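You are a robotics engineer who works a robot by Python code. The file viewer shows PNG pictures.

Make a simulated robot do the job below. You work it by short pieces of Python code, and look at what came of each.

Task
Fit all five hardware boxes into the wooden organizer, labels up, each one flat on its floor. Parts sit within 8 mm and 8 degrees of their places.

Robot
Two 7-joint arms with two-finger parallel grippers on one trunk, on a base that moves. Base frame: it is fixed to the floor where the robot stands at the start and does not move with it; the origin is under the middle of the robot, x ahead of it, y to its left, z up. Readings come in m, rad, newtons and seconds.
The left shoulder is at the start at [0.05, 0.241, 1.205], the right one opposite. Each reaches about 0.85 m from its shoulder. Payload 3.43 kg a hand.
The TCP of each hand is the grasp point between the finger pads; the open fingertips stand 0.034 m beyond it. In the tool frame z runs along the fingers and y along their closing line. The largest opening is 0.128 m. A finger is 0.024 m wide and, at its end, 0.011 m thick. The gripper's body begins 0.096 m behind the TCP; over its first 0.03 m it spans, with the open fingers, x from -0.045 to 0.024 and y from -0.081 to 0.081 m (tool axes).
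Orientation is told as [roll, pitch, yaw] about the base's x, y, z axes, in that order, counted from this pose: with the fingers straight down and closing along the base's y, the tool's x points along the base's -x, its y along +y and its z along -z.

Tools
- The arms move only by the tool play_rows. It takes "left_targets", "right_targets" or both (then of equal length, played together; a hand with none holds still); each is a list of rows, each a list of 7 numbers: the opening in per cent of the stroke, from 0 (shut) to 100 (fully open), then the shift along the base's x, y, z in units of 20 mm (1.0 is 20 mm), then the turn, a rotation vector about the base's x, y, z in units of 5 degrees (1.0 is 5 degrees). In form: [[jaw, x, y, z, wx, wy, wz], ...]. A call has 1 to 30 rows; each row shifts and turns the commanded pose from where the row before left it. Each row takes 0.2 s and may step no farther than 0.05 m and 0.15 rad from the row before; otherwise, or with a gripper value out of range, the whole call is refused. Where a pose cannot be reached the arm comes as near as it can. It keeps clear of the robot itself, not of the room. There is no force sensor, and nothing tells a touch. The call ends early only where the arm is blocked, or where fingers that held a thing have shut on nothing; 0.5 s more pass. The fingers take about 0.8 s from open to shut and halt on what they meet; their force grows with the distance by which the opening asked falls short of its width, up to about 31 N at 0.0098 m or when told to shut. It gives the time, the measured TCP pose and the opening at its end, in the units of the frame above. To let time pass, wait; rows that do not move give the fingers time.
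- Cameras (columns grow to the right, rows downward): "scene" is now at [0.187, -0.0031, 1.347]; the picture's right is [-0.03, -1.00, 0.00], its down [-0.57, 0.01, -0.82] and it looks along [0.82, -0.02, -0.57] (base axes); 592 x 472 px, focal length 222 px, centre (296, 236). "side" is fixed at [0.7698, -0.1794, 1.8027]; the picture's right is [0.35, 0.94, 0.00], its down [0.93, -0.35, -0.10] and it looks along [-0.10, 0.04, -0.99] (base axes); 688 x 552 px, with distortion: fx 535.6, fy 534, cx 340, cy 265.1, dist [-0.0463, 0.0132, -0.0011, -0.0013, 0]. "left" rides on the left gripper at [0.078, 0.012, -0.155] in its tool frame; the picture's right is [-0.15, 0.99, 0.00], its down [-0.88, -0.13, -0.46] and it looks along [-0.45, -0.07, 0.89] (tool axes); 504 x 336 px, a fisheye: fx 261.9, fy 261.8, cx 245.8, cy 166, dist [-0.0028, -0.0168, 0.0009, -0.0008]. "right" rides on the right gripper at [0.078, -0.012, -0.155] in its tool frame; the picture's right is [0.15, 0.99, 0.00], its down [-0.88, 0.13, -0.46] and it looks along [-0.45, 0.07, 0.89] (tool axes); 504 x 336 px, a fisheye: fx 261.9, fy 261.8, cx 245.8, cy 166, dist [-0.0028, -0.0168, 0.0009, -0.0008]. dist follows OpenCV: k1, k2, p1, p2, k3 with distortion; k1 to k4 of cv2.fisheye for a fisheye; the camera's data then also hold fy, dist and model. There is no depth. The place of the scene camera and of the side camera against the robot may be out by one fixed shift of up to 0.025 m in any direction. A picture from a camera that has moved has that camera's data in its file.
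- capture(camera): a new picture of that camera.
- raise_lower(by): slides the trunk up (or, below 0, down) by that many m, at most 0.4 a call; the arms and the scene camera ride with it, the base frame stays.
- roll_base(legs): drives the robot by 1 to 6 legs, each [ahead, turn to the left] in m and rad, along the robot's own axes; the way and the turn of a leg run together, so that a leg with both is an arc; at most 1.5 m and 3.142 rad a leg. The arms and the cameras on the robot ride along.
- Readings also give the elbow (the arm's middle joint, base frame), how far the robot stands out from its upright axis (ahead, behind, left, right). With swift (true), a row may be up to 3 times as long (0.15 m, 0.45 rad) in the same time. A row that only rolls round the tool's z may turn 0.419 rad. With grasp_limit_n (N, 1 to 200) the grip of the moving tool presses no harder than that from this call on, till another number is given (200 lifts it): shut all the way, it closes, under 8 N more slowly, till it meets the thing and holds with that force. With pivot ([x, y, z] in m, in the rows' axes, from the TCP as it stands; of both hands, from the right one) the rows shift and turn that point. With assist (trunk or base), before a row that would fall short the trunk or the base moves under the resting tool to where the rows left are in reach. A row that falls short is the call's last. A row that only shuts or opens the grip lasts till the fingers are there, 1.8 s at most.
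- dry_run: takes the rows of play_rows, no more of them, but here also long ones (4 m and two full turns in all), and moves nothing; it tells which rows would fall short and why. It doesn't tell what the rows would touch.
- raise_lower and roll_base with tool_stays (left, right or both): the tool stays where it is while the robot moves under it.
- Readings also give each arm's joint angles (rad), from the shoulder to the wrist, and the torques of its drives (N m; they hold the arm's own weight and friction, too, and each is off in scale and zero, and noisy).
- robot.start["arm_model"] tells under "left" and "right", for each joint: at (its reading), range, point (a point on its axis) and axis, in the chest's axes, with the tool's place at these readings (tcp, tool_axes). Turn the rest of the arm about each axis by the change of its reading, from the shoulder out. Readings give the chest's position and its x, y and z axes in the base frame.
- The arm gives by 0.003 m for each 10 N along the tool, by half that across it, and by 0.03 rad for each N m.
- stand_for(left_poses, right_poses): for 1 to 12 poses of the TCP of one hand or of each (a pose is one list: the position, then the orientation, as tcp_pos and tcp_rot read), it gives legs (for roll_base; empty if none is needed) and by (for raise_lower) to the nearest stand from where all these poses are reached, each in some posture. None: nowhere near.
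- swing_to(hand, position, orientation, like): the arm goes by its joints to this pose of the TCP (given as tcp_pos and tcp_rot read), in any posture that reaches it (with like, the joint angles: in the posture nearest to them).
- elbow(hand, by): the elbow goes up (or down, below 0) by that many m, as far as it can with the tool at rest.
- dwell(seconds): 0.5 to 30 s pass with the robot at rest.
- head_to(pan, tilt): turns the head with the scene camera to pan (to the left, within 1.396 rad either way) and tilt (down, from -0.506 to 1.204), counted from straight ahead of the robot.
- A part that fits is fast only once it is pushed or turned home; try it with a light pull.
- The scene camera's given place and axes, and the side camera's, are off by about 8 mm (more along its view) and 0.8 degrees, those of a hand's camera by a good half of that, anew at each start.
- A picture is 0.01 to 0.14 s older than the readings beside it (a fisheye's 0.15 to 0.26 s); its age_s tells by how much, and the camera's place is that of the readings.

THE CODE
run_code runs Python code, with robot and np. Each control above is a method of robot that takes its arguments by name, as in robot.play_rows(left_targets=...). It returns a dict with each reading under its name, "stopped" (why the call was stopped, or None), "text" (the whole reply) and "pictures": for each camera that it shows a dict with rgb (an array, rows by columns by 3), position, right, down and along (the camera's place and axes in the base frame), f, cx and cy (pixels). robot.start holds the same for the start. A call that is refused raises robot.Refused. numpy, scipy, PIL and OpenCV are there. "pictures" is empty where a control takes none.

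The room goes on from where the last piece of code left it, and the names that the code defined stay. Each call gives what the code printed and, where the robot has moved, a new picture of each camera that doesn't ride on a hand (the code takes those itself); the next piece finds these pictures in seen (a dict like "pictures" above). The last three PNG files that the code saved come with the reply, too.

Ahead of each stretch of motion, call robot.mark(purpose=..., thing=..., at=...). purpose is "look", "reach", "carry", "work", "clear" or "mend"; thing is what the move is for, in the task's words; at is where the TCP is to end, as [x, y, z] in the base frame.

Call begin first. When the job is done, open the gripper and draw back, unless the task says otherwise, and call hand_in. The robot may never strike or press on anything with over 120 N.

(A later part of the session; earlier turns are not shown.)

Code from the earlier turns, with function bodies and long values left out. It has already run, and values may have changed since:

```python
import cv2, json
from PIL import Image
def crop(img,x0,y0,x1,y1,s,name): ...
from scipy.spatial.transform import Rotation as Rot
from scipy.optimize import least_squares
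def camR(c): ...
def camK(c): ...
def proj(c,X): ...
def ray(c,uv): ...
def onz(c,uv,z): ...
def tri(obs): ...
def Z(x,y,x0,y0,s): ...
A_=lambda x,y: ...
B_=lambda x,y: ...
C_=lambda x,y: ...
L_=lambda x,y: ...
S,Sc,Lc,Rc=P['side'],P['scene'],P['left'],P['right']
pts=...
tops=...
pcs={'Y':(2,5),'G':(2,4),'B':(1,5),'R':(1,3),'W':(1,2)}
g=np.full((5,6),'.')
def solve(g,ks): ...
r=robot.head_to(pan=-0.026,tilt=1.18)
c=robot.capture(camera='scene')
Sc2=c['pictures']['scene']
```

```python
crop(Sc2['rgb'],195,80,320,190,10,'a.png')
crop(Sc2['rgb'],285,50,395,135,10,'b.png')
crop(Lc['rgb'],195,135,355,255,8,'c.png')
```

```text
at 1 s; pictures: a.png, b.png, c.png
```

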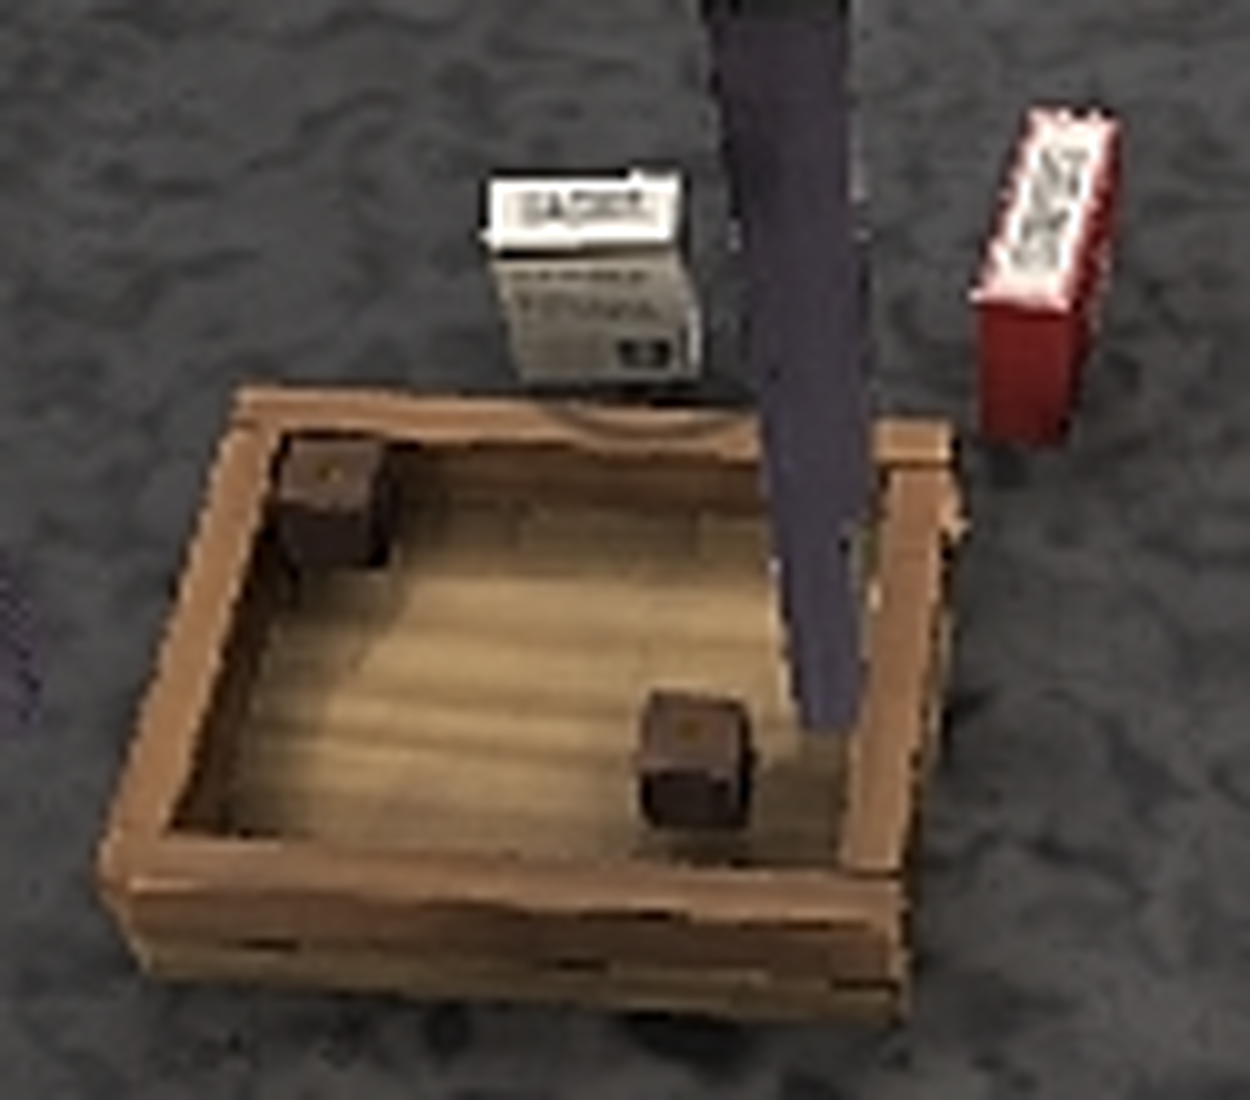

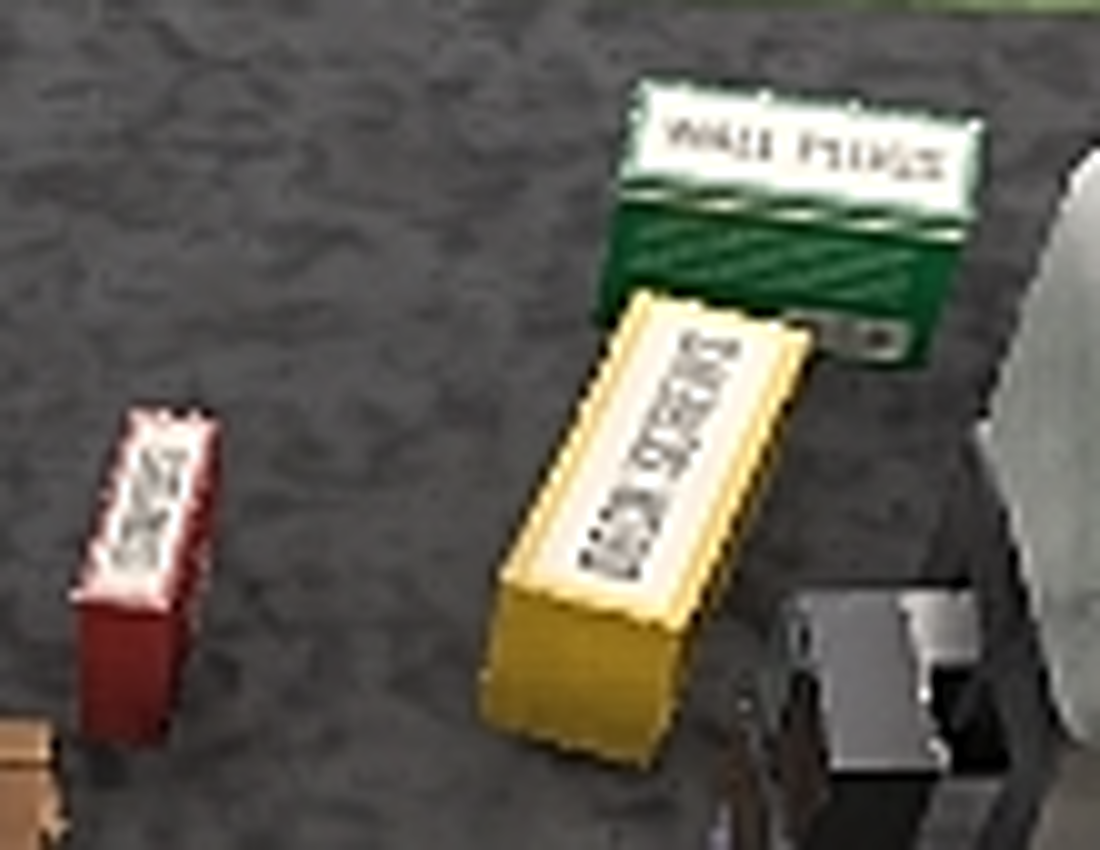

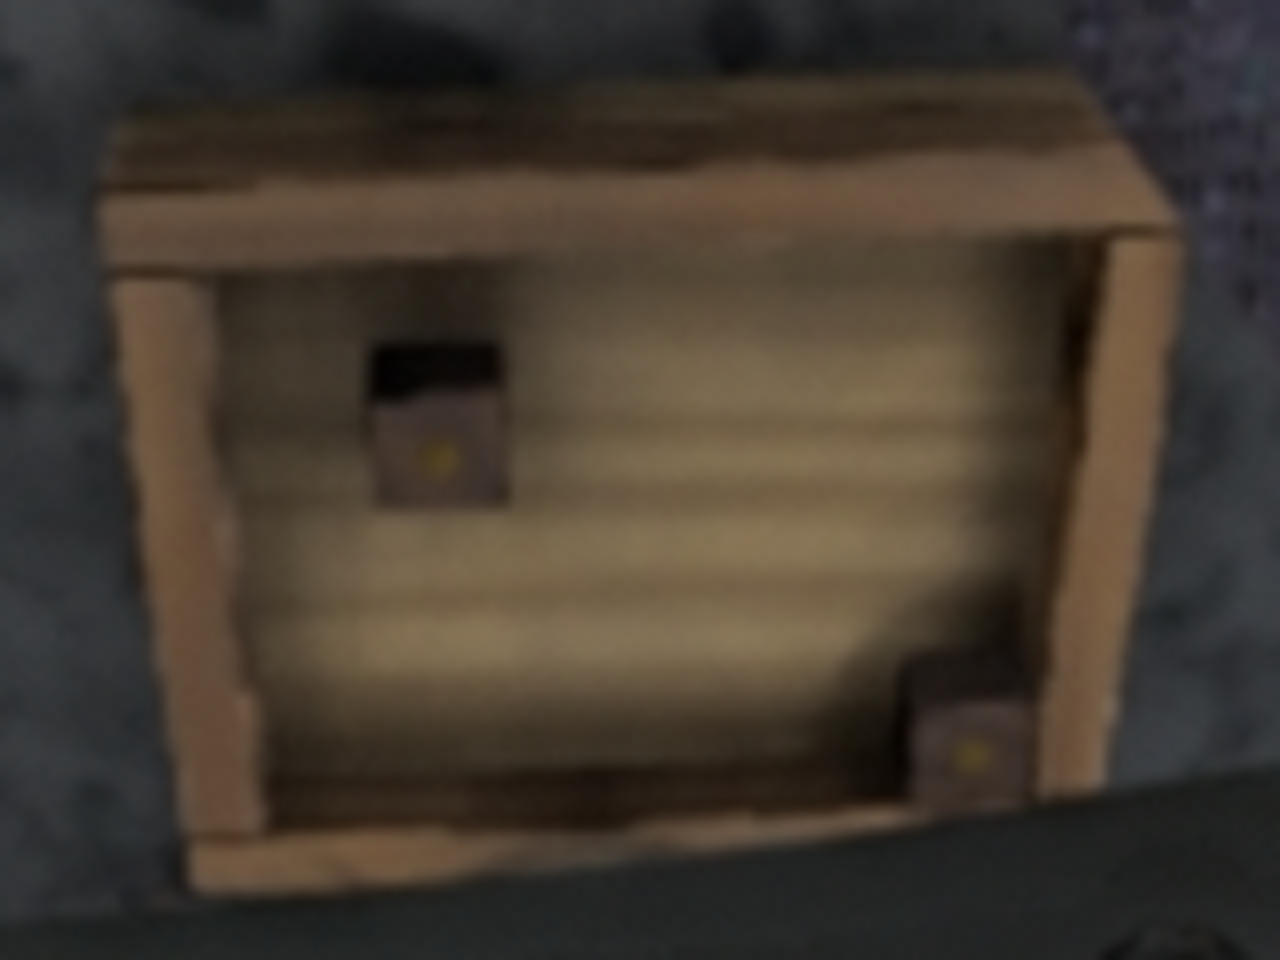

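```python
import copy
par={}; prior={}
def addp(k,v,s=None):
    par[k]=np.array(v,float).copy()
    if s is not None: prior[k]=(np.array(v,float).copy(),np.array(s,float)*np.ones(len(v)))
addp('c_side',[0]*6,[.015]*3+[.012]*3); addp('c_scene',[0]*6,[.006,.006,.01]+[.012]*3); addp('s_scene',[0]*3,.012)
addp('c_left',[0]*6,[.004]*3+[.008]*3); addp('c_right',[0]*6,[.004]*3+[.008]*3)
addp('zt',[0.76],.05)
addp('org',[0.6228,0.1158,np.radians(-4.8)],[.05,.05,.2])
addp('orgd',[0.148,0.179,0.018,0.05,0.024],[.02]*5) # inner a,b, wall t, rim H, floor F
addp('post',[0.027,0.05,-0.0295,-0.0443,0.059,0.0738],[.005,.02,.005,.005,.005,.005])
init={'Y':(0.8157,-0.1833,-22.3,.146,.058),'G':(0.9671,-0.2457,77.4,.115,.058),'B':(0.8918,-0.3618,-10.9,.146,.028),'R':(0.792,-0.0249,-11.8,.0875,.028),'W':(0.7917,0.1184,91.8,.058,.028)}
for k,v in init.items():
    addp('p'+k,[v[0],v[1],np.radians(v[2])],[.05,.05,.2]); addp('d'+k,[v[3],v[4],0.055],[.01,.01,.02])
addp('tnr',[.39,-.41],.1); addp('tnl',[.485,.67],.1)
views={'S':('side',S),'Sc':('scene',Sc),'Sc2':('scene',Sc2),'L':('left',Lc),'R':('right',Rc)}
def corr(name,c,p=None,vid=None):
    p=p or par; e=p['c_'+name]; R=camR(c); d=dict(c)
    pos=np.array(c['position'])+e[:3]@R
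    if name=='scene': pos=pos+p['s_scene']
    R2=Rot.from_rotvec(e[3:]).as_matrix()@R
    if vid is not None and 'v_'+vid in p:
        w=p['v_'+vid]; pos=pos+w[:3]; R2=R2@Rot.from_rotvec(w[3:]).as_matrix().T
    d['position']=pos; d['right'],d['down'],d['along']=R2
    return d
def V(vid,p=None): return corr(*views[vid],p,vid)
def Rz(a): return np.array([[np.cos(a),-np.sin(a),0],[np.sin(a),np.cos(a),0],[0,0,1]])
R0=np.diag([-1.,1,-1])
def toolR(rpy): return Rot.from_euler('xyz',rpy).as_matrix()@R0
def orgW(p,l):
    o=p['org']; return np.array(l,float)@Rz(o[2]).T+np.array([o[0],o[1],p['zt'][0]])
def pt(p,kind,s):
    s=np.atleast_2d(np.array(s,float))
    if kind in 'YGBRW' or kind[:1] in 'YGBRW' and kind[1:]=='i':
        d=p['d'+kind[0]]; q=p['p'+kind]; z0=p['zt'][0]+(p['orgd'][4] if kind[1:]=='i' else 0)
        return (s*[d[0]/2,d[1]/2,d[2]])@Rz(q[2]).T+[q[0],q[1],z0]
    a,b,t,H,F=p['orgd']
    if kind=='out': return orgW(p,s*[a/2+t,b/2+t,H])
    if kind=='outF': return orgW(p,s*[a/2+t,b/2+t,F])
    if kind=='in': return orgW(p,s*[a/2,b/2,H-F]+[0,0,F])
    if kind in('p1','p2'):
        q=p['post']; c=q[2:4] if kind=='p1' else q[4:6]
        return orgW(p,s*[q[0]/2,q[0]/2,q[1]-F]+[c[0],c[1],F])
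    if kind in('tnr','tnl'): return np.array([[*p[kind],p['zt'][0]]])
    if kind=='fix': return s
    return extra_pt(p,kind,s)
obs=[]  # (view, kind, s(N,3), uv(N,2), normals or None, sigma)
def ob(v,kind,s,uv,sig=0.7): obs.append((v,kind,np.atleast_2d(np.array(s,float)),np.atleast_2d(np.array(uv,float)),None,sig))
q4=[(-1,-1,1),(-1,1,1),(1,1,1),(1,-1,1)]; q4r=[(-1,1,1),(1,1,1),(1,-1,1),(-1,-1,1)]
for k,n,q in (('Y','yellow',q4),('B','blue',q4),('R','red',q4),('G','green',q4r),('W','white',q4r),('in','inner',q4),('out','outer',q4),('p1','post1',q4),('p2','post2',q4)): ob('S',k,q,tops[n],.5)
ob('S','W',[(-1,1,0),(-1,-1,0)],[A_(503,807),A_(533,875)]); ob('S','G',[(1,1,0)],[B_(658,706)]); ob('S','out',[(1,-1,0)],[A_(229,711)])
D_=lambda x,y:Z(x,y,195,80,10); E_=lambda x,y:Z(x,y,285,50,10); F_=lambda x,y:Z(x,y,195,135,8)
ob('Sc2','out',[(-1,-1,1),(-1,1,1),(1,1,1),(1,-1,1),(-1,-1,0),(-1,1,0)],[D_(900,924),D_(97,878),D_(243,387),D_(951,424),D_(903,1022),D_(148,974)])
ob('Sc2','in',[(-1,-1,1),(-1,1,1),(1,1,1),(1,-1,1)],[D_(842,868),D_(166,833),D_(283,428),D_(890,463)])
ob('Sc2','p1',[(0,0,1),(-1,1,0),(-1,-1,0),(-1,1,1),(-1,-1,1)],[D_(690,729),D_(648,826),D_(744,830),D_(638,763),D_(740,768)])
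ob('Sc2','p2',[(0,0,1),(-1,-1,0)],[D_(329,470),D_(386,568)])
ob('Sc2','W',[(1,-1,1),(-1,-1,1),(1,1,1),(-1,1,1),(1,1,0),(-1,1,0)],[D_(492,181),D_(680,175),D_(486,249),D_(675,243),D_(520,384),D_(696,379)])
ob('Sc2','R',[(1,1,1),(1,-1,1),(-1,1,1),(-1,-1,1),(-1,1,0),(-1,-1,0)],[E_(133,410),E_(218,417),E_(76,600),E_(170,610),E_(82,739),E_(165,747)])
ob('Sc2','Y',[(1,1,1),(1,-1,1),(-1,1,1),(-1,-1,1),(-1,1,0),(-1,-1,0)],[E_(640,291),E_(812,328),E_(501,580),E_(683,631),E_(481,719),E_(650,770)])
ob('Sc2','G',[(1,-1,1),(-1,-1,1),(1,1,1),(-1,1,1),(-1,1,0)],[E_(640,80),E_(987,120),E_(614,193),E_(970,237),E_(924,367)])
ob('Sc','B',[(1,1,1),(1,-1,1),(-1,1,1),(-1,-1,1),(-1,-1,0)],[C_(988,123),C_(1025,124),C_(1008,236),C_(1052,238),C_(1036,283)],1)
ob('Sc','Y',[(-1,-1,1),(-1,1,1),(-1,-1,0),(-1,1,0)],[C_(828,311),C_(744,293),C_(819,364),C_(739,344)])
ob('Sc','G',[(-1,-1,1),(1,-1,1)],[C_(925,110),C_(782,96)])
ob('Sc','out',[(-1,-1,1),(-1,1,1),(1,-1,1),(-1,1,0),(-1,-1,0)],[C_(514,610),C_(109,582),C_(548,353),C_(125,629),C_(512,658)],1)
ob('Sc','p1',(0,0,1),C_(416,499)); ob('Sc','p2',(0,0,1),C_(260,372))
ob('L','out',[(-1,-1,1),(-1,1,1),(-1,-1,0),(-1,1,0)],[F_(98,198),F_(1145,160),F_(128,108),F_(1070,68)],1.2)
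ob('L','in',[(-1,-1,1),(-1,1,1),(1,-1,1)],[F_(214,273),F_(1112,235),F_(267,833)])
ob('L','p1',[(0,0,1),(1,-1,1),(1,1,1),(-1,-1,0),(-1,1,0)],[F_(438,455),F_(376,507),F_(510,503),F_(370,345),F_(500,341)])
ob('L','p2',(0,0,1),F_(972,752))
ob('R','p1',(0,0,1),L_(1016,738),1.5); ob('R','out',(-1,-1,0),L_(958,622),1.5)
for k,n in(('tnr','table nr'),('tnl','table nl')):
    for (c,uv),v in zip(pts[n],('S','L','R','Sc')): ob(v,k,(0,0,0),uv,1.5)
ob('Sc2','tnr',(0,0,0),(449,223),1.5); ob('Sc2','tnl',(0,0,0),(47.5,196),1.5)
st=robot.start
lt=np.array(st['left_tcp_pos']); rt=np.array(st['right_tcp_pos'])
G_=lambda x,y:Z(x,y,150,0,4)
ob('S','fix',[rt+[.009,-.0695,-.034],rt+[.009,.0695,-.034],lt+[.009,-.0695,-.034],lt+[.009,.0695,-.034]],[G_(267,323),G_(592,205),G_(928,333),G_(1243,216)],1.5)
ob('Sc2','fix',[rt+[-.009,-.0695,-.034],rt+[-.009,.0695,-.034],lt+[-.009,-.0695,-.034],lt+[-.009,.0695,-.034]],[(439,203),(346,203.5),(278,152.5),(194,152)],1.5)
def resid(p,obs_,split=False):
    out=[]; cams={}
    for v,kind,s,uv,n,sig in obs_:
        if v not in cams: cams[v]=V(v,p)
        e=proj(cams[v],pt(p,kind,s))-uv
        out.append((e.ravel() if n is None else (e*n).sum(1))/sig)
    return out if split else np.concatenate(out)
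def fit(obs_,keys=None,show=True):
    keys=keys or list(par); sz=[len(par[k]) for k in keys]; ix=np.cumsum([0]+sz)
    def un(x):
        p=dict(par); p.update({k:x[ix[i]:ix[i+1]] for i,k in enumerate(keys)}); return p
    def f(x):
        p=un(x); r=resid(p,obs_); r=np.sign(r)*np.sqrt(2*2.25*(np.sqrt(1+r*r/2.25)-1)+1e-18)
        return np.concatenate([r]+[(p[k]-prior[k][0])/prior[k][1] for k in keys if k in prior])
    so=least_squares(f,np.concatenate([par[k] for k in keys]),x_scale=0.01,max_nfev=25)
    par.update({k:v.copy() for k,v in un(so.x).items()}); sd=np.sqrt(np.diag(np.linalg.pinv(so.jac.T@so.jac)))
    if show:
        for i,k in enumerate(keys): print(k,par[k],'+-',sd[ix[i]:ix[i+1]])
        print('rms',np.sqrt(np.mean(resid(par,obs_)**2)))
fit(obs)
for o,r_ in zip(obs,resid(par,obs,True)):
    if np.abs(r_).max()>2: print(o[0],o[1],r_*o[5])
```

```text
c_side [-0.0066  0.0013 -0.0107  0.0063  0.0032 -0.0086] +- [0.0051 0.0058 0.0051 0.0062 0.0053 0.0026]
c_scene [ 0.0038  0.      0.0084 -0.0086  0.0102  0.012 ] +- [0.0054 0.0033 0.0015 0.0041 0.0031 0.0015]
s_scene [ 0.0019 -0.0154 -0.0036] +- [0.0036 0.0056 0.0035]
c_left [0.0017 0.0028 0.0064 0.0024 0.002  0.0065] +- [0.0023 0.0025 0.0023 0.0056 0.0049 0.0037]
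c_right [ 0.0005 -0.0011  0.0007 -0.0015 -0.002  -0.0055] +- [0.003  0.003  0.0029 0.0061 0.0051 0.0048]
zt [0.766] +- [0.0031]
org [ 0.6286  0.1061 -0.0904] +- [0.002  0.0016 0.0032]
orgd [0.1488 0.1799 0.0172 0.0445 0.0224] +- [0.0011 0.0013 0.0004 0.0012 0.0016]
post [ 0.0269  0.0453 -0.0305 -0.0453  0.0591  0.0738] +- [0.0005 0.0013 0.0005 0.0006 0.0007 0.0008]
pY [ 0.8202 -0.197  -0.3926] +- [0.0031 0.0017 0.0059]
dY [0.1473 0.0582 0.048 ] +- [0.0013 0.0009 0.0014]
pG [ 0.973  -0.2614  1.3456] +- [0.0042 0.0022 0.0069]
dG [0.1164 0.059  0.0452] +- [0.0012 0.001  0.0017]
pB [ 0.8959 -0.3777 -0.1988] +- [0.0037 0.0028 0.0066]
dB [0.1475 0.0283 0.0463] +- [0.0015 0.0009 0.0031]
pR [ 0.7977 -0.0373 -0.2096] +- [0.0029 0.0015 0.0095]
dR [0.0881 0.0283 0.0481] +- [0.001  0.0009 0.0015]
pW [0.7987 0.1067 1.5963] +- [0.0029 0.0018 0.0129]
dW [0.0585 0.0289 0.0475] +- [0.0009 0.0008 0.0014]
tnr [ 0.3932 -0.4153] +- [0.0022 0.0032]
tnl [0.4915 0.6587] +- [0.0026 0.0056]
rms 0.6509544438409927
L out [ 1.1692  0.1753  5.3489 -0.795   0.9005  0.0454  6.5852  0.0452]
L in [-1.3175  0.1071 -1.5537 -0.1059  0.3384 -0.2488]
at 1 s; pictures: none, as the robot has not moved
```

```python
AM=robot.start['arm_model']
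def fk(q,side='right',full=False):
    m=AM[side]; R=np.eye(3); t=np.zeros(3); ps=[]
    for i in range(7):
        a=np.array(m['axis'][i]); a=a/np.linalg.norm(a); p=np.array(m['point'][i]); ps.append(R@p+t)
        Ri=Rot.from_rotvec(a*(q[i]-m['at'][i])).as_matrix()
        t=R@(p-Ri@p)+t; R=R@Ri
    o=(R@np.array(m['tcp'])+t, R@np.array(m['tool_axes']).T)
    return o+(ps,) if full else o
q0=np.array(AM['right']['at']); rng=np.array(AM['right']['range'])
for e in (0.035,0.2,0.4,0.6,0.8,2.26,2.5):
    q=q0.copy(); q[3]=e; ps=fk(q,full=True)[2]; print(e,np.linalg.norm(ps[5]-ps[1]))
def ik(pos,R,base,cz,qs):
    Rb=Rz(base[2]); pl=Rb.T@(np.array(pos)-[base[0],base[1],cz]); Rl=Rb.T@R
    def f(q):
        p,Rq,ps=fk(q,full=True)
        return np.r_[(p-pl)*100,Rot.from_matrix(Rq@Rl.T).as_rotvec()*20,(ps[3][2]-(ps[5][2]/2-0.02))*1.0]
    so=least_squares(f,np.clip(qs,rng[:,0]+.03,rng[:,1]-.03),bounds=(rng[:,0]+.02,rng[:,1]-.02))
    return so.x,np.linalg.norm(so.fun[:6])
d=np.radians
c_=0.0298
def place(x,y): return orgW(par,[x,y,0])[:2]
seq=[('Y',par['pY'][:2],.827,-22.5),('Yp',place(.0149,.0149),.88,-95),('G',par['pG'][:2],.827,-12.9),('Gp',place(-.0447,.0298),.91,-5),('R',par['pR'][:2],.827,-102),('Rp',place(0,-.0745),.91,-95),('W',par['pW'][:2],.827,-88.5),('Wp',place(-.0596,-.0447),.88,-95),('B',par['pB'][:2],.837,-11.4),('Bp',place(.0596,-.0149),.91,-95)]
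for base,cz in (((0.18,-0.06,d(50)),1.12),((0.18,-0.12,d(55)),1.12),((0.19,-0.12,d(60)),1.14)):
    print(base,cz); q=q0
    for n,xy,z,yw in seq:
        q,e=ik([*xy,z],toolR([0,0,d(yw)]),base,cz,q); print('  ',n,np.round(q,2),round(e,3))
```

```text
0.035 0.6106219177148522
0.2 0.6109569841960867
0.4 0.6057947428757009
0.6 0.5945812883797147
0.8 0.5774287598317257
2.26 0.2965302406811222
2.5 0.23045067286692522
(0.18, -0.06, np.float64(0.8726646259971648)) 1.12
   Y [ 2.23  1.82 -2.26  1.72 -1.73  1.55 -1.92] 0.0
   Yp [ 1.45  0.92 -1.43  1.91 -1.63  1.63  0.36] 0.0
   G [ 0.87  1.31 -0.71  0.72 -1.81  1.56 -2.71] 0.0
   Gp [ 1.53  0.8  -1.43  1.97 -1.56  1.68 -1.01] 0.0
   R [ 0.86  1.33 -0.91  1.72 -1.73  1.55 -0.15] 0.0
   Rp [ 1.49  1.2  -1.38  2.22 -1.53  1.68  0.41] 0.0
   W [ 1.31  0.93 -1.35  1.39 -1.73  1.55 -0.28] 0.0
   Wp [ 1.44  1.   -1.44  2.26 -1.61  1.63  0.64] 0.0
   B [ 2.14  1.84 -2.06  1.11 -1.73  1.57 -2.77] 0.0
   Bp [ 1.51  1.05 -1.41  1.88 -1.57  1.68  0.22] 0.0
(0.18, -0.12, np.float64(0.9599310885968813)) 1.12
   Y [ 2.2   1.83 -2.24  1.77 -1.73  1.55 -1.8 ] 0.0
   Yp [ 1.45  0.88 -1.43  1.79 -1.63  1.64  0.38] 0.0
   G [ 0.59  1.37 -0.48  0.86 -1.78  1.56 -2.57] 0.0
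   Gp [ 1.53  0.75 -1.44  1.84 -1.57  1.68 -1.01] 0.0
   R [ 0.92  1.31 -0.97  1.69 -1.73  1.55 -0.07] 0.0
   Rp [ 1.5   1.13 -1.4   2.13 -1.54  1.68  0.47] 0.0
   W [ 1.32  0.89 -1.34  1.29 -1.73  1.55 -0.26] 0.0
   Wp [ 1.45  0.94 -1.44  2.15 -1.62  1.63  0.68] 0.0
   B [ 2.    1.92 -1.93  1.25 -1.72  1.57 -2.63] 0.0
   Bp [ 1.52  1.   -1.42  1.79 -1.58  1.68  0.26] 0.0
(0.19, -0.12, np.float64(1.0471975511965976)) 1.14
   Y [ 2.03  2.   -2.09  1.83 -1.77  1.52 -1.82] 0.0
   Yp [ 1.38  1.01 -1.41  1.9  -1.67  1.6   0.45] 0.0
   G [ 2.38  1.67 -2.55  0.97 -1.54  1.4  -2.53] 0.001
   Gp [ 1.48  0.88 -1.44  1.95 -1.6   1.65 -0.93] 0.0
   R [ 0.2   1.38 -0.29  1.79 -1.77  1.52 -0.05] 0.0
   Rp [ 1.37  1.27 -1.33  2.24 -1.58  1.65  0.52] 0.0
   W [ 1.19  1.04 -1.26  1.42 -1.75  1.52 -0.2 ] 0.0
   Wp [ 1.36  1.06 -1.43  2.25 -1.67  1.6   0.74] 0.0
   B [ 1.93  2.08 -1.87  1.3  -1.74  1.54 -2.65] 0.0
   Bp [ 1.43  1.15 -1.38  1.91 -1.61  1.65  0.31] 0.0
at 1 s; pictures: none, as the robot has not moved
```

```python
robot.mark(purpose="reach",thing="deck screws box",at=[0.820,-0.197,0.827])
r=robot.roll_base(legs=[[0.03,-0.6],[0.15,0.0]])
print(r['stopped']); print(r['text'])
c=robot.capture(camera='side')['pictures']['side']
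crop(c['rgb'],100,0,500,260,3,'a.png')
```

```text
None
time_s: 4.7
left_tcp_pos: [0.5561, -0.2724, 1.0232]
left_tcp_rot: [-0.001, 0.001, -0.596]
left_width: 0.1279
left_joint angles: [1.752, 0.463, -1.621, 1.758, -1.405, 1.571, -1.85]
left_joint torques: [15.05, -0.62, 3.14, -0.9, -0.04, 0.08, 0.07]
left_elbow: [0.6286, 0.0214, 1.257]
right_tcp_pos: [0.3334, -0.4209, 1.0218]
right_tcp_rot: [0.001, -0.001, -0.595]
right_width: 0.1279
right_joint angles: [1.295, 0.773, -1.065, 2.262, -1.527, 1.932, -1.696]
right_joint torques: [9.1, 1.19, 3.12, -0.68, 0.12, 0.04, -0.04]
right_elbow: [0.1294, -0.618, 1.1503]
trunk travel left (down, up): [-0.376, 0.025]
robot x, y, heading: [0.1544, -0.0938, -0.596]
stands out: [0.479, 0.28, 0.418, 0.514]
chest position: [0.153, -0.093, 1.2056]
chest axes: [[0.8272, -0.5618, -0.0003], [0.5618, 0.8272, 0.0], [0.0003, -0.0002, 1.0]]
head pan, tilt: [-0.026, 1.178]
at 5 s; pictures: scene, side, a.png
```

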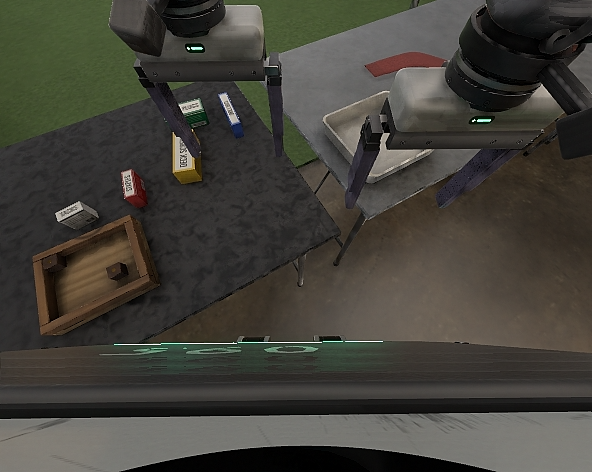

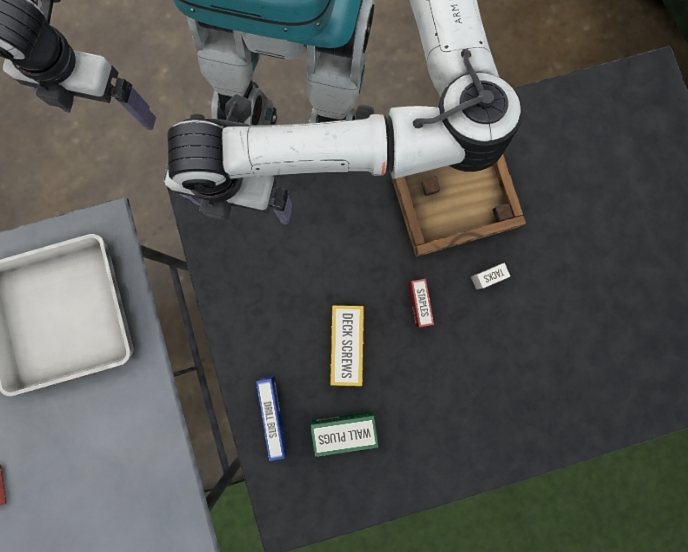

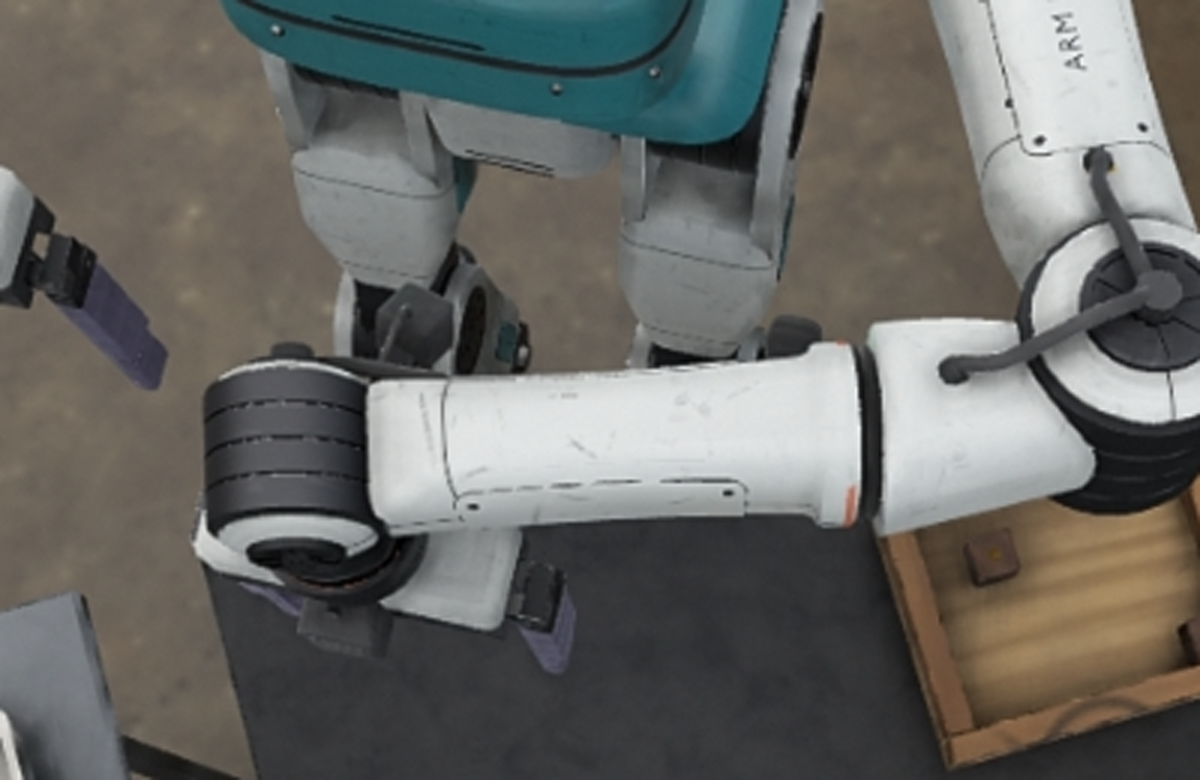

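```python
Sv=V('S'); bp=np.array(r['robot x, y, heading'])
for z in (0.72,0.76,0.8):
    X=onz(Sv,[(357,88),(335,90),(310,78),(198,52),(250,62),(365,72)],z)
    l=(X-[bp[0],bp[1],0])@Rz(bp[2]); print(z,l[:,:2],np.hypot(l[:,0],l[:,1]))
X=onz(Sv,[(330,118)],0.76); print((X-[bp[0],bp[1],0])@Rz(bp[2]))
print(tri([(Sv,G_(465,215)),(dict(Sv,**{k:(Rz(bp[2]).T@(Sv[k]-([bp[0],bp[1],0] if k=='position' else 0))) for k in('position','right','down','along')}),Z(385,278,100,0,3))]))
rd={}
def cap(name,vid):
    c=robot.capture(camera=name); views[vid]=(name,c['pictures'][name]); rd[vid]={k:v for k,v in c.items() if k!='pictures'}; return c['pictures'][name]
cap('scene','Sc3'); cap('left','L2'); cap('right','R2'); print(rd['R2'].keys())
crop(views['Sc3'][1]['rgb'],20,80,270,350,4,'a.png'); crop(views['R2'][1]['rgb'],0,0,504,336,2,'b.png')
```

```text
0.72 [[ 0.0792  0.1909]
 [ 0.094   0.1462]
 [ 0.0797  0.0881]
 [ 0.0749 -0.1612]
 [ 0.0727 -0.0458]
 [ 0.0403  0.1997]] [0.2067 0.1738 0.1188 0.1777 0.086  0.2037]
0.76 [[ 0.0969  0.1937]
 [ 0.1111  0.1507]
 [ 0.0973  0.0948]
 [ 0.0927 -0.1454]
 [ 0.0906 -0.0343]
 [ 0.0594  0.2022]] [0.2166 0.1872 0.1358 0.1725 0.0969 0.2107]
0.8 [[ 0.1145  0.1966]
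 [ 0.1282  0.1552]
 [ 0.1149  0.1014]
 [ 0.1105 -0.1297]
 [ 0.1085 -0.0228]
 [ 0.0785  0.2047]] [0.2275 0.2013 0.1532 0.1704 0.1109 0.2192]
[[0.1717 0.1542 0.76  ]]
(array([ 0.0884, -0.127 ,  0.55  ]), [array([-0.9, -1. ]), array([0.3, 1.3])])
dict_keys(['stopped', 'text', 'taken'])
at 5 s; pictures: a.png, b.png
```

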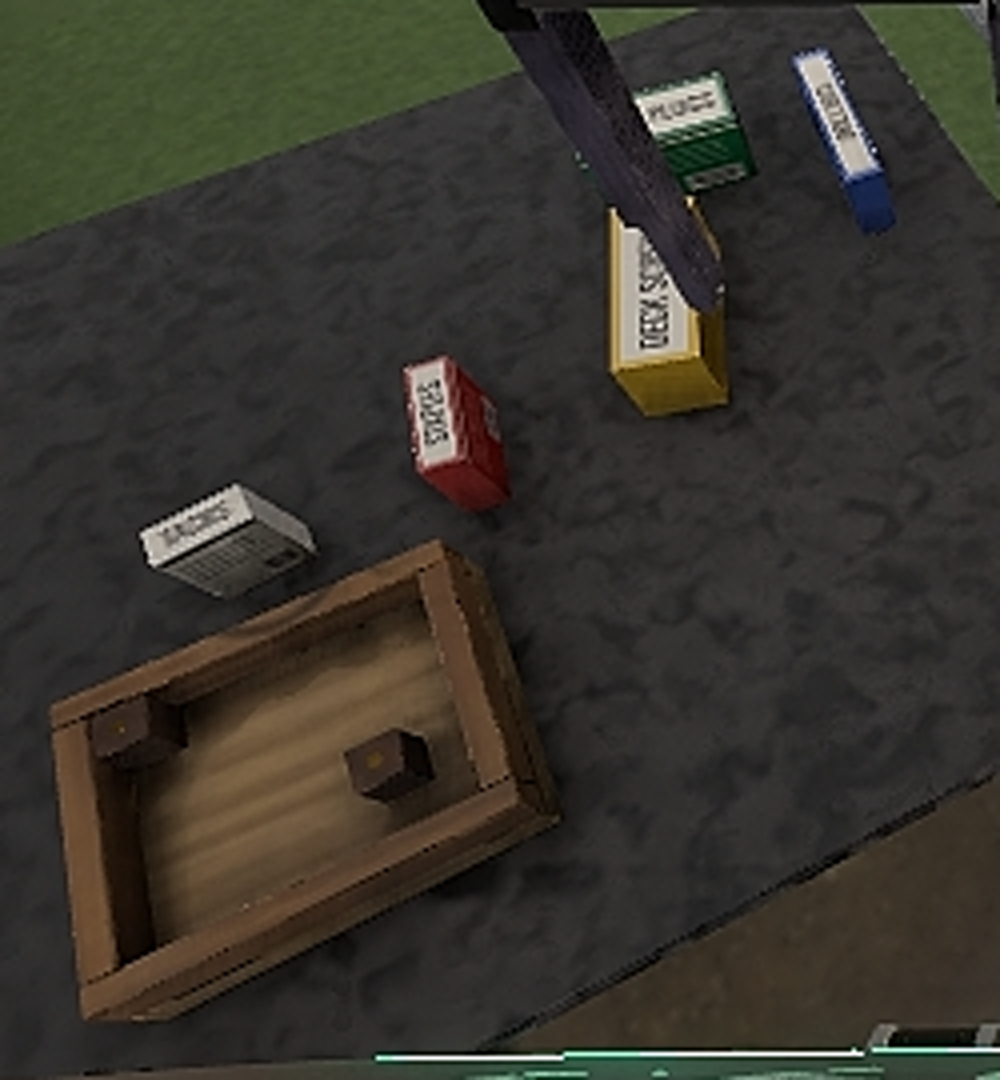

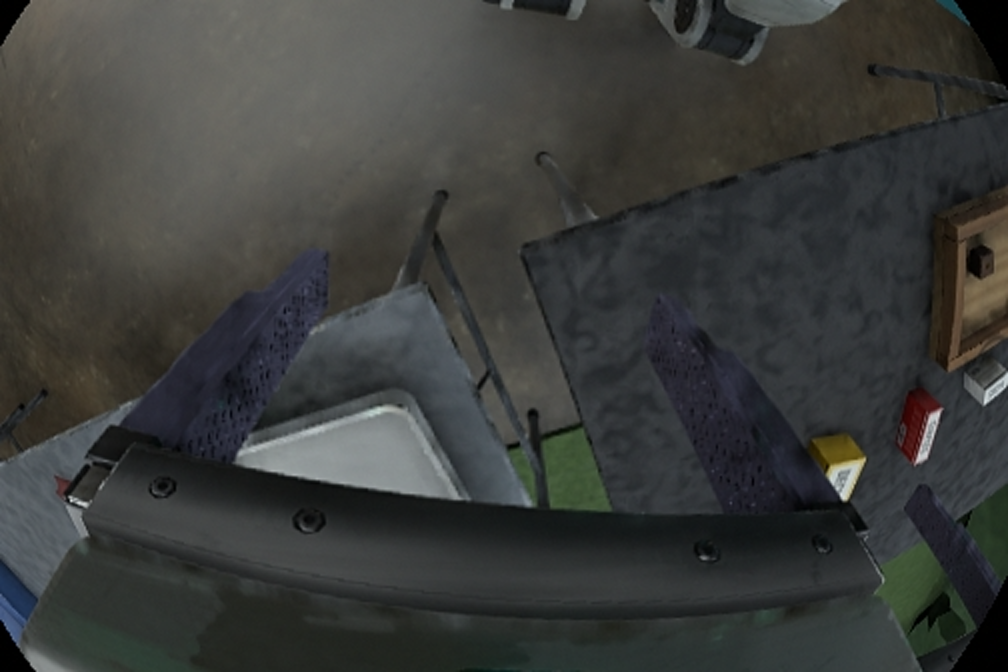

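```python
r=robot.roll_base(legs=[[0.026,1.556]])
print(r['stopped']); print(r['text'])
cap('scene','Sc4'); cap('left','L3'); cap('right','R3'); print(rd['R3'])
crop(views['R3'][1]['rgb'],0,0,504,336,3,'b.png')
```

```text
None
time_s: 8.9
left_tcp_pos: [0.3588, 0.3109, 1.0233]
left_tcp_rot: [0.0, -0.001, 0.965]
left_width: 0.1279
left_joint angles: [1.752, 0.463, -1.62, 1.759, -1.407, 1.571, -1.848]
left_joint torques: [14.9, -1.65, 3.01, -1.0, -0.06, 0.09, 0.13]
left_elbow: [0.0665, 0.3881, 1.2543]
right_tcp_pos: [0.5053, 0.0878, 1.0217]
right_tcp_rot: [0.002, 0.0, 0.962]
right_width: 0.1279
right_joint angles: [1.295, 0.773, -1.065, 2.26, -1.527, 1.932, -1.698]
right_joint torques: [8.66, 1.04, 3.23, -0.45, 0.02, -0.02, -0.01]
right_elbow: [0.6992, -0.1153, 1.1524]
trunk travel left (down, up): [-0.376, 0.025]
robot x, y, heading: [0.1751, -0.0912, 0.965]
stands out: [0.478, 0.28, 0.418, 0.515]
chest position: [0.176, -0.0896, 1.205]
chest axes: [[0.571, 0.8209, 0.0003], [-0.8209, 0.571, 0.0002], [0.0, -0.0003, 1.0]]
head pan, tilt: [-0.026, 1.178]
{'stopped': None, 'text': 'taken', 'taken': ''}
at 9 s; pictures: scene, side, b.png
```

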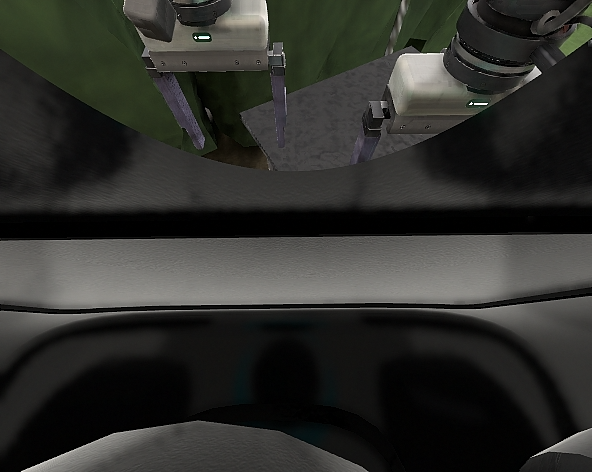

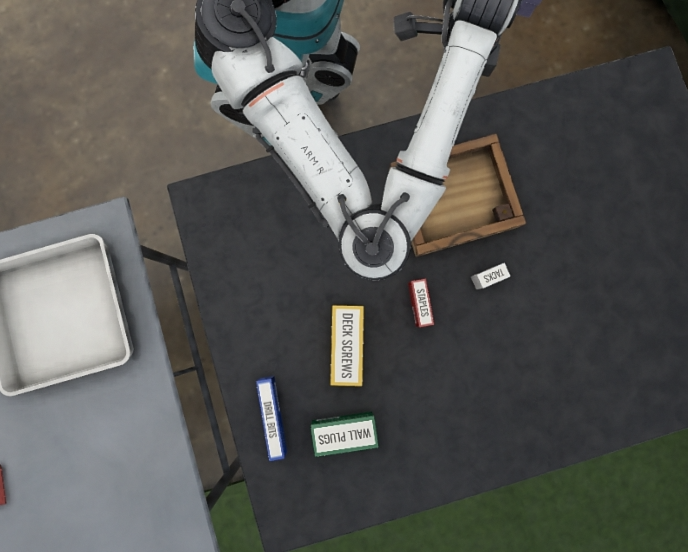

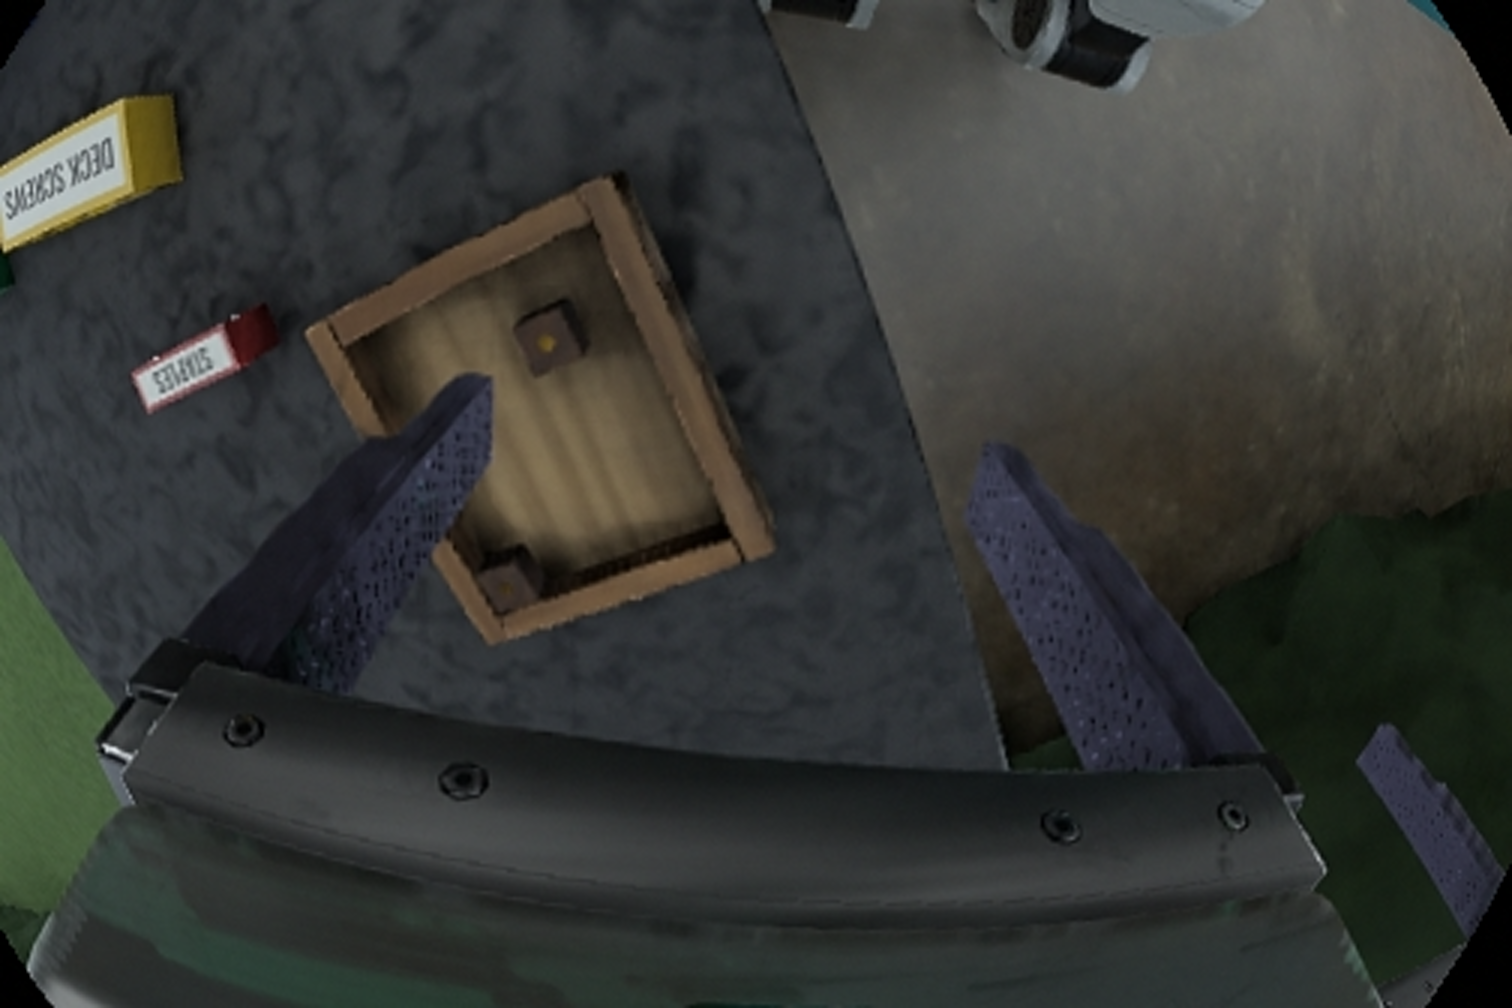

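```python
robot.mark(purpose="look",thing="hardware boxes and wooden organizer",at=[0.5053,0.0878,1.0217])
r=robot.head_to(pan=-1.0,tilt=0.85)
cap('scene','Sc5')
from scipy.ndimage import map_coordinates, gaussian_filter1d
hand={'R3':(np.array(r['right_tcp_pos']),np.array(r['right_tcp_rot']),r['right_width'])}
def toolfromcam(c):
    # nominal tool pose from nominal camera pose
    R=camR(c).T@CT_R; return np.array(c['position'])-R@CT_p, R
Rt=toolR(st['right_tcp_rot']); a1=(camR(Rc)@Rt, Rt.T@(Rc['position']-rt))
Rt=toolR(r['right_tcp_rot']); c=views['R3'][1]; a2=(camR(c)@Rt, Rt.T@(c['position']-np.array(r['right_tcp_pos'])))
print(a1,a2)
u,_,vt=np.linalg.svd(a1[0]+a2[0]); CT_R=u@vt; CT_p=(a1[1]+a2[1])/2
def cuboid(p,kind,lo=(-1,-1,0),hi=(1,1,1)):
    X=pt(p,kind,[lo,(hi[0],lo[1],lo[2]),(lo[0],hi[1],lo[2]),(lo[0],lo[1],hi[2])]); return X[0],(X[1:]-X[0])
def solids(p,kinds,vid):
    out=[cuboid(p,k) for k in kinds if k not in('in','out')]
    a,b,t,H,F=p['orgd']; u=a/(a+2*t); v=b/(b+2*t)
    out+=[cuboid(p,'outF'),cuboid(p,'out',(-1,-1,0),(-u,1,1)),cuboid(p,'out',(u,-1,0),(1,1,1)),cuboid(p,'out',(-1,-1,0),(1,-v,1)),cuboid(p,'out',(-1,v,0),(1,1,1))]
    if vid in hand:
        T,R=toolfromcam(views[vid][1]); w=hand[vid][2]/2
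        for s in(1,-1):
            out.append((T+R@[-.016,s*(w-.002),-.1],np.array([R@[.032,0,0],R@[0,s*.021,0],R@[0,0,.137]])))
    return out
def visible(C,X,sol):
    ok=np.ones(len(X),bool); Dv=C-X; L=np.linalg.norm(Dv,axis=1)
    for o,E in sol:
        Ei=np.linalg.inv(E); a=(X-o)@Ei; dd=Dv@Ei; dd=np.where(np.abs(dd)<1e-12,1e-12,dd)
        t0=(0-a)/dd; t1=(1-a)/dd; tn=np.maximum(np.minimum(t0,t1).max(1),0); tf=np.minimum(np.maximum(t0,t1).min(1),1)
        ok&=~((tf-tn)*L>0.0003)
    return ok
def edges(kind):
    cs=[(-1,-1),(-1,1),(1,1),(1,-1)]; E=[]
    for i in range(4):
        a,b=cs[i],cs[(i+1)%4]
        E+=[('t',a+(1,),b+(1,)),('b',a+(0,),b+(0,)),('v',a+(0,),a+(1,))]
    return E
def inmask(name,uv,shape):
    ok=(uv[:,0]>4)&(uv[:,1]>4)&(uv[:,0]<shape[1]-5)&(uv[:,1]<shape[0]-5)
    if name=='right': ok&=uv[:,1]<np.interp(uv[:,0],[0,55,120,200,300,400,504],[205,205,227,243,252,248,248])
    if name=='left': ok&=uv[:,1]<np.interp(uv[:,0],[0,40,150,220,330,430,504],[240,240,248,244,229,205,200])
    return ok
def draw(vid,kinds,box,s,name,found=None):
    nm,c0=views[vid]; c=V(vid); x0,y0,x1,y1=box
    im=cv2.resize(np.ascontiguousarray(c0['rgb'][y0:y1,x0:x1]),None,fx=s,fy=s,interpolation=cv2.INTER_CUBIC)
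    im=(255*(im/255.)**0.75).astype(np.uint8)
    sol=solids(par,kinds,vid)
    for k in kinds:
        for ty,a,b in edges(k):
            L=np.linalg.norm(np.diff(proj(c,pt(par,k,[a,b])),axis=0))*s
            ss=np.linspace(a,b,int(min(L/5,400))+2); X=pt(par,k,ss); uv=(proj(c,X)[visible(c['position'],X,sol)]+.5-[x0,y0])*s-.5
            for u in uv:
                if 0<=u[0]<im.shape[1]-1 and 0<=u[1]<im.shape[0]-1: im[int(u[1]):int(u[1])+2,int(u[0]):int(u[0])+2]=(0,255,255)
    for o in found or []:
        for u in (o[3]+.5-[x0,y0])*s-.5: cv2.circle(im,(int(round(u[0])),int(round(u[1]))),2,(255,0,255),-1)
    Image.fromarray(im).save(name)
def find_edges(vid,kinds,use=None,w=2.0,step=4,sig=0.6,thr=7):
    nm,c0=views[vid]; c=V(vid); img=c0['rgb'].astype(float); sol=solids(par,kinds,vid); res=[]
    allE=[]
    for k in kinds:
        for ty,a,b in edges(k):
            L=np.linalg.norm(np.diff(proj(c,pt(par,k,[a,b])),axis=0))
            ss=np.linspace(a,b,int(min(L,500))+2); X=pt(par,k,ss); allE.append((k,ty,a,b,L,proj(c,X)[visible(c['position'],X,sol)]))
    for i,(k,ty,a,b,L,_) in enumerate(allE):
        if use and k not in use: continue
        if ty=='b' and (k in('in','out','p1','p2') or k[1:]=='i'): continue
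        if ty=='v' and k=='in': continue
        n=int(min(L/step,16))
        if n<1: continue
        a=np.array(a,float); b=np.array(b,float); ss=a+(b-a)*((np.arange(n)+.5)/n)[:,None]
        X=pt(par,k,ss); uv=proj(c,X); tg=proj(c,pt(par,k,ss+(b-a)*1e-3))-uv; tg/=np.linalg.norm(tg,axis=1)[:,None]; nn=np.c_[-tg[:,1],tg[:,0]]
        ok=visible(c['position'],X,sol)&inmask(nm,uv,img.shape)
        oth=np.concatenate([e[5] for j,e in enumerate(allE) if j!=i])
        S_,U_,N_=[],[],[]
        for j in np.where(ok)[0]:
            if np.linalg.norm(oth-uv[j],axis=1).min()<2.8: continue
            ts=np.arange(-w-2,w+2.01,.125); g=uv[j]+ts[:,None,None]*nn[j]+np.arange(-2,2.1,1)[None,:,None]*tg[j]
            pr=np.stack([map_coordinates(img[...,ch],[g[...,1],g[...,0]],order=1).mean(1) for ch in range(3)],1)
            gm=np.linalg.norm(gaussian_filter1d(pr,5,axis=0,order=1,mode='nearest'),axis=1)*8
            pk=[m for m in range(1,len(ts)-1) if gm[m]>=gm[m-1] and gm[m]>gm[m+1] and abs(ts[m])<=w and gm[m]>thr]
            if not pk: continue
            m=max(pk,key=lambda m:np.sqrt(gm[m])*np.exp(-(ts[m]/w)**2))
            S_.append(ss[j]); U_.append(uv[j]+ts[m]*nn[j]); N_.append(nn[j])
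        if S_: res.append((vid,k,np.array(S_),np.array(U_),np.array(N_),sig*(1.5 if ty=='b' else 1)))
    return res
ORG=['in','out','p1','p2']; ALL=ORG+list('YGBRW')
draw('R3',ALL,(0,20,280,230),5,'a.png'); draw('Sc3',ALL,(20,80,270,350),4,'b.png')
```

```text
(array([[ 0.148 ,  0.989 , -0.0008],
       [-0.8801,  0.1313, -0.4563],
       [-0.4512,  0.0682,  0.8898]]), array([ 0.0782, -0.0124, -0.157 ])) (array([[ 0.1473,  0.9891,  0.0012],
       [-0.88  ,  0.1316, -0.4565],
       [-0.4517,  0.0661,  0.8897]]), array([ 0.0786, -0.0132, -0.1564]))
at 11 s; pictures: scene, side, a.png, b.png
```

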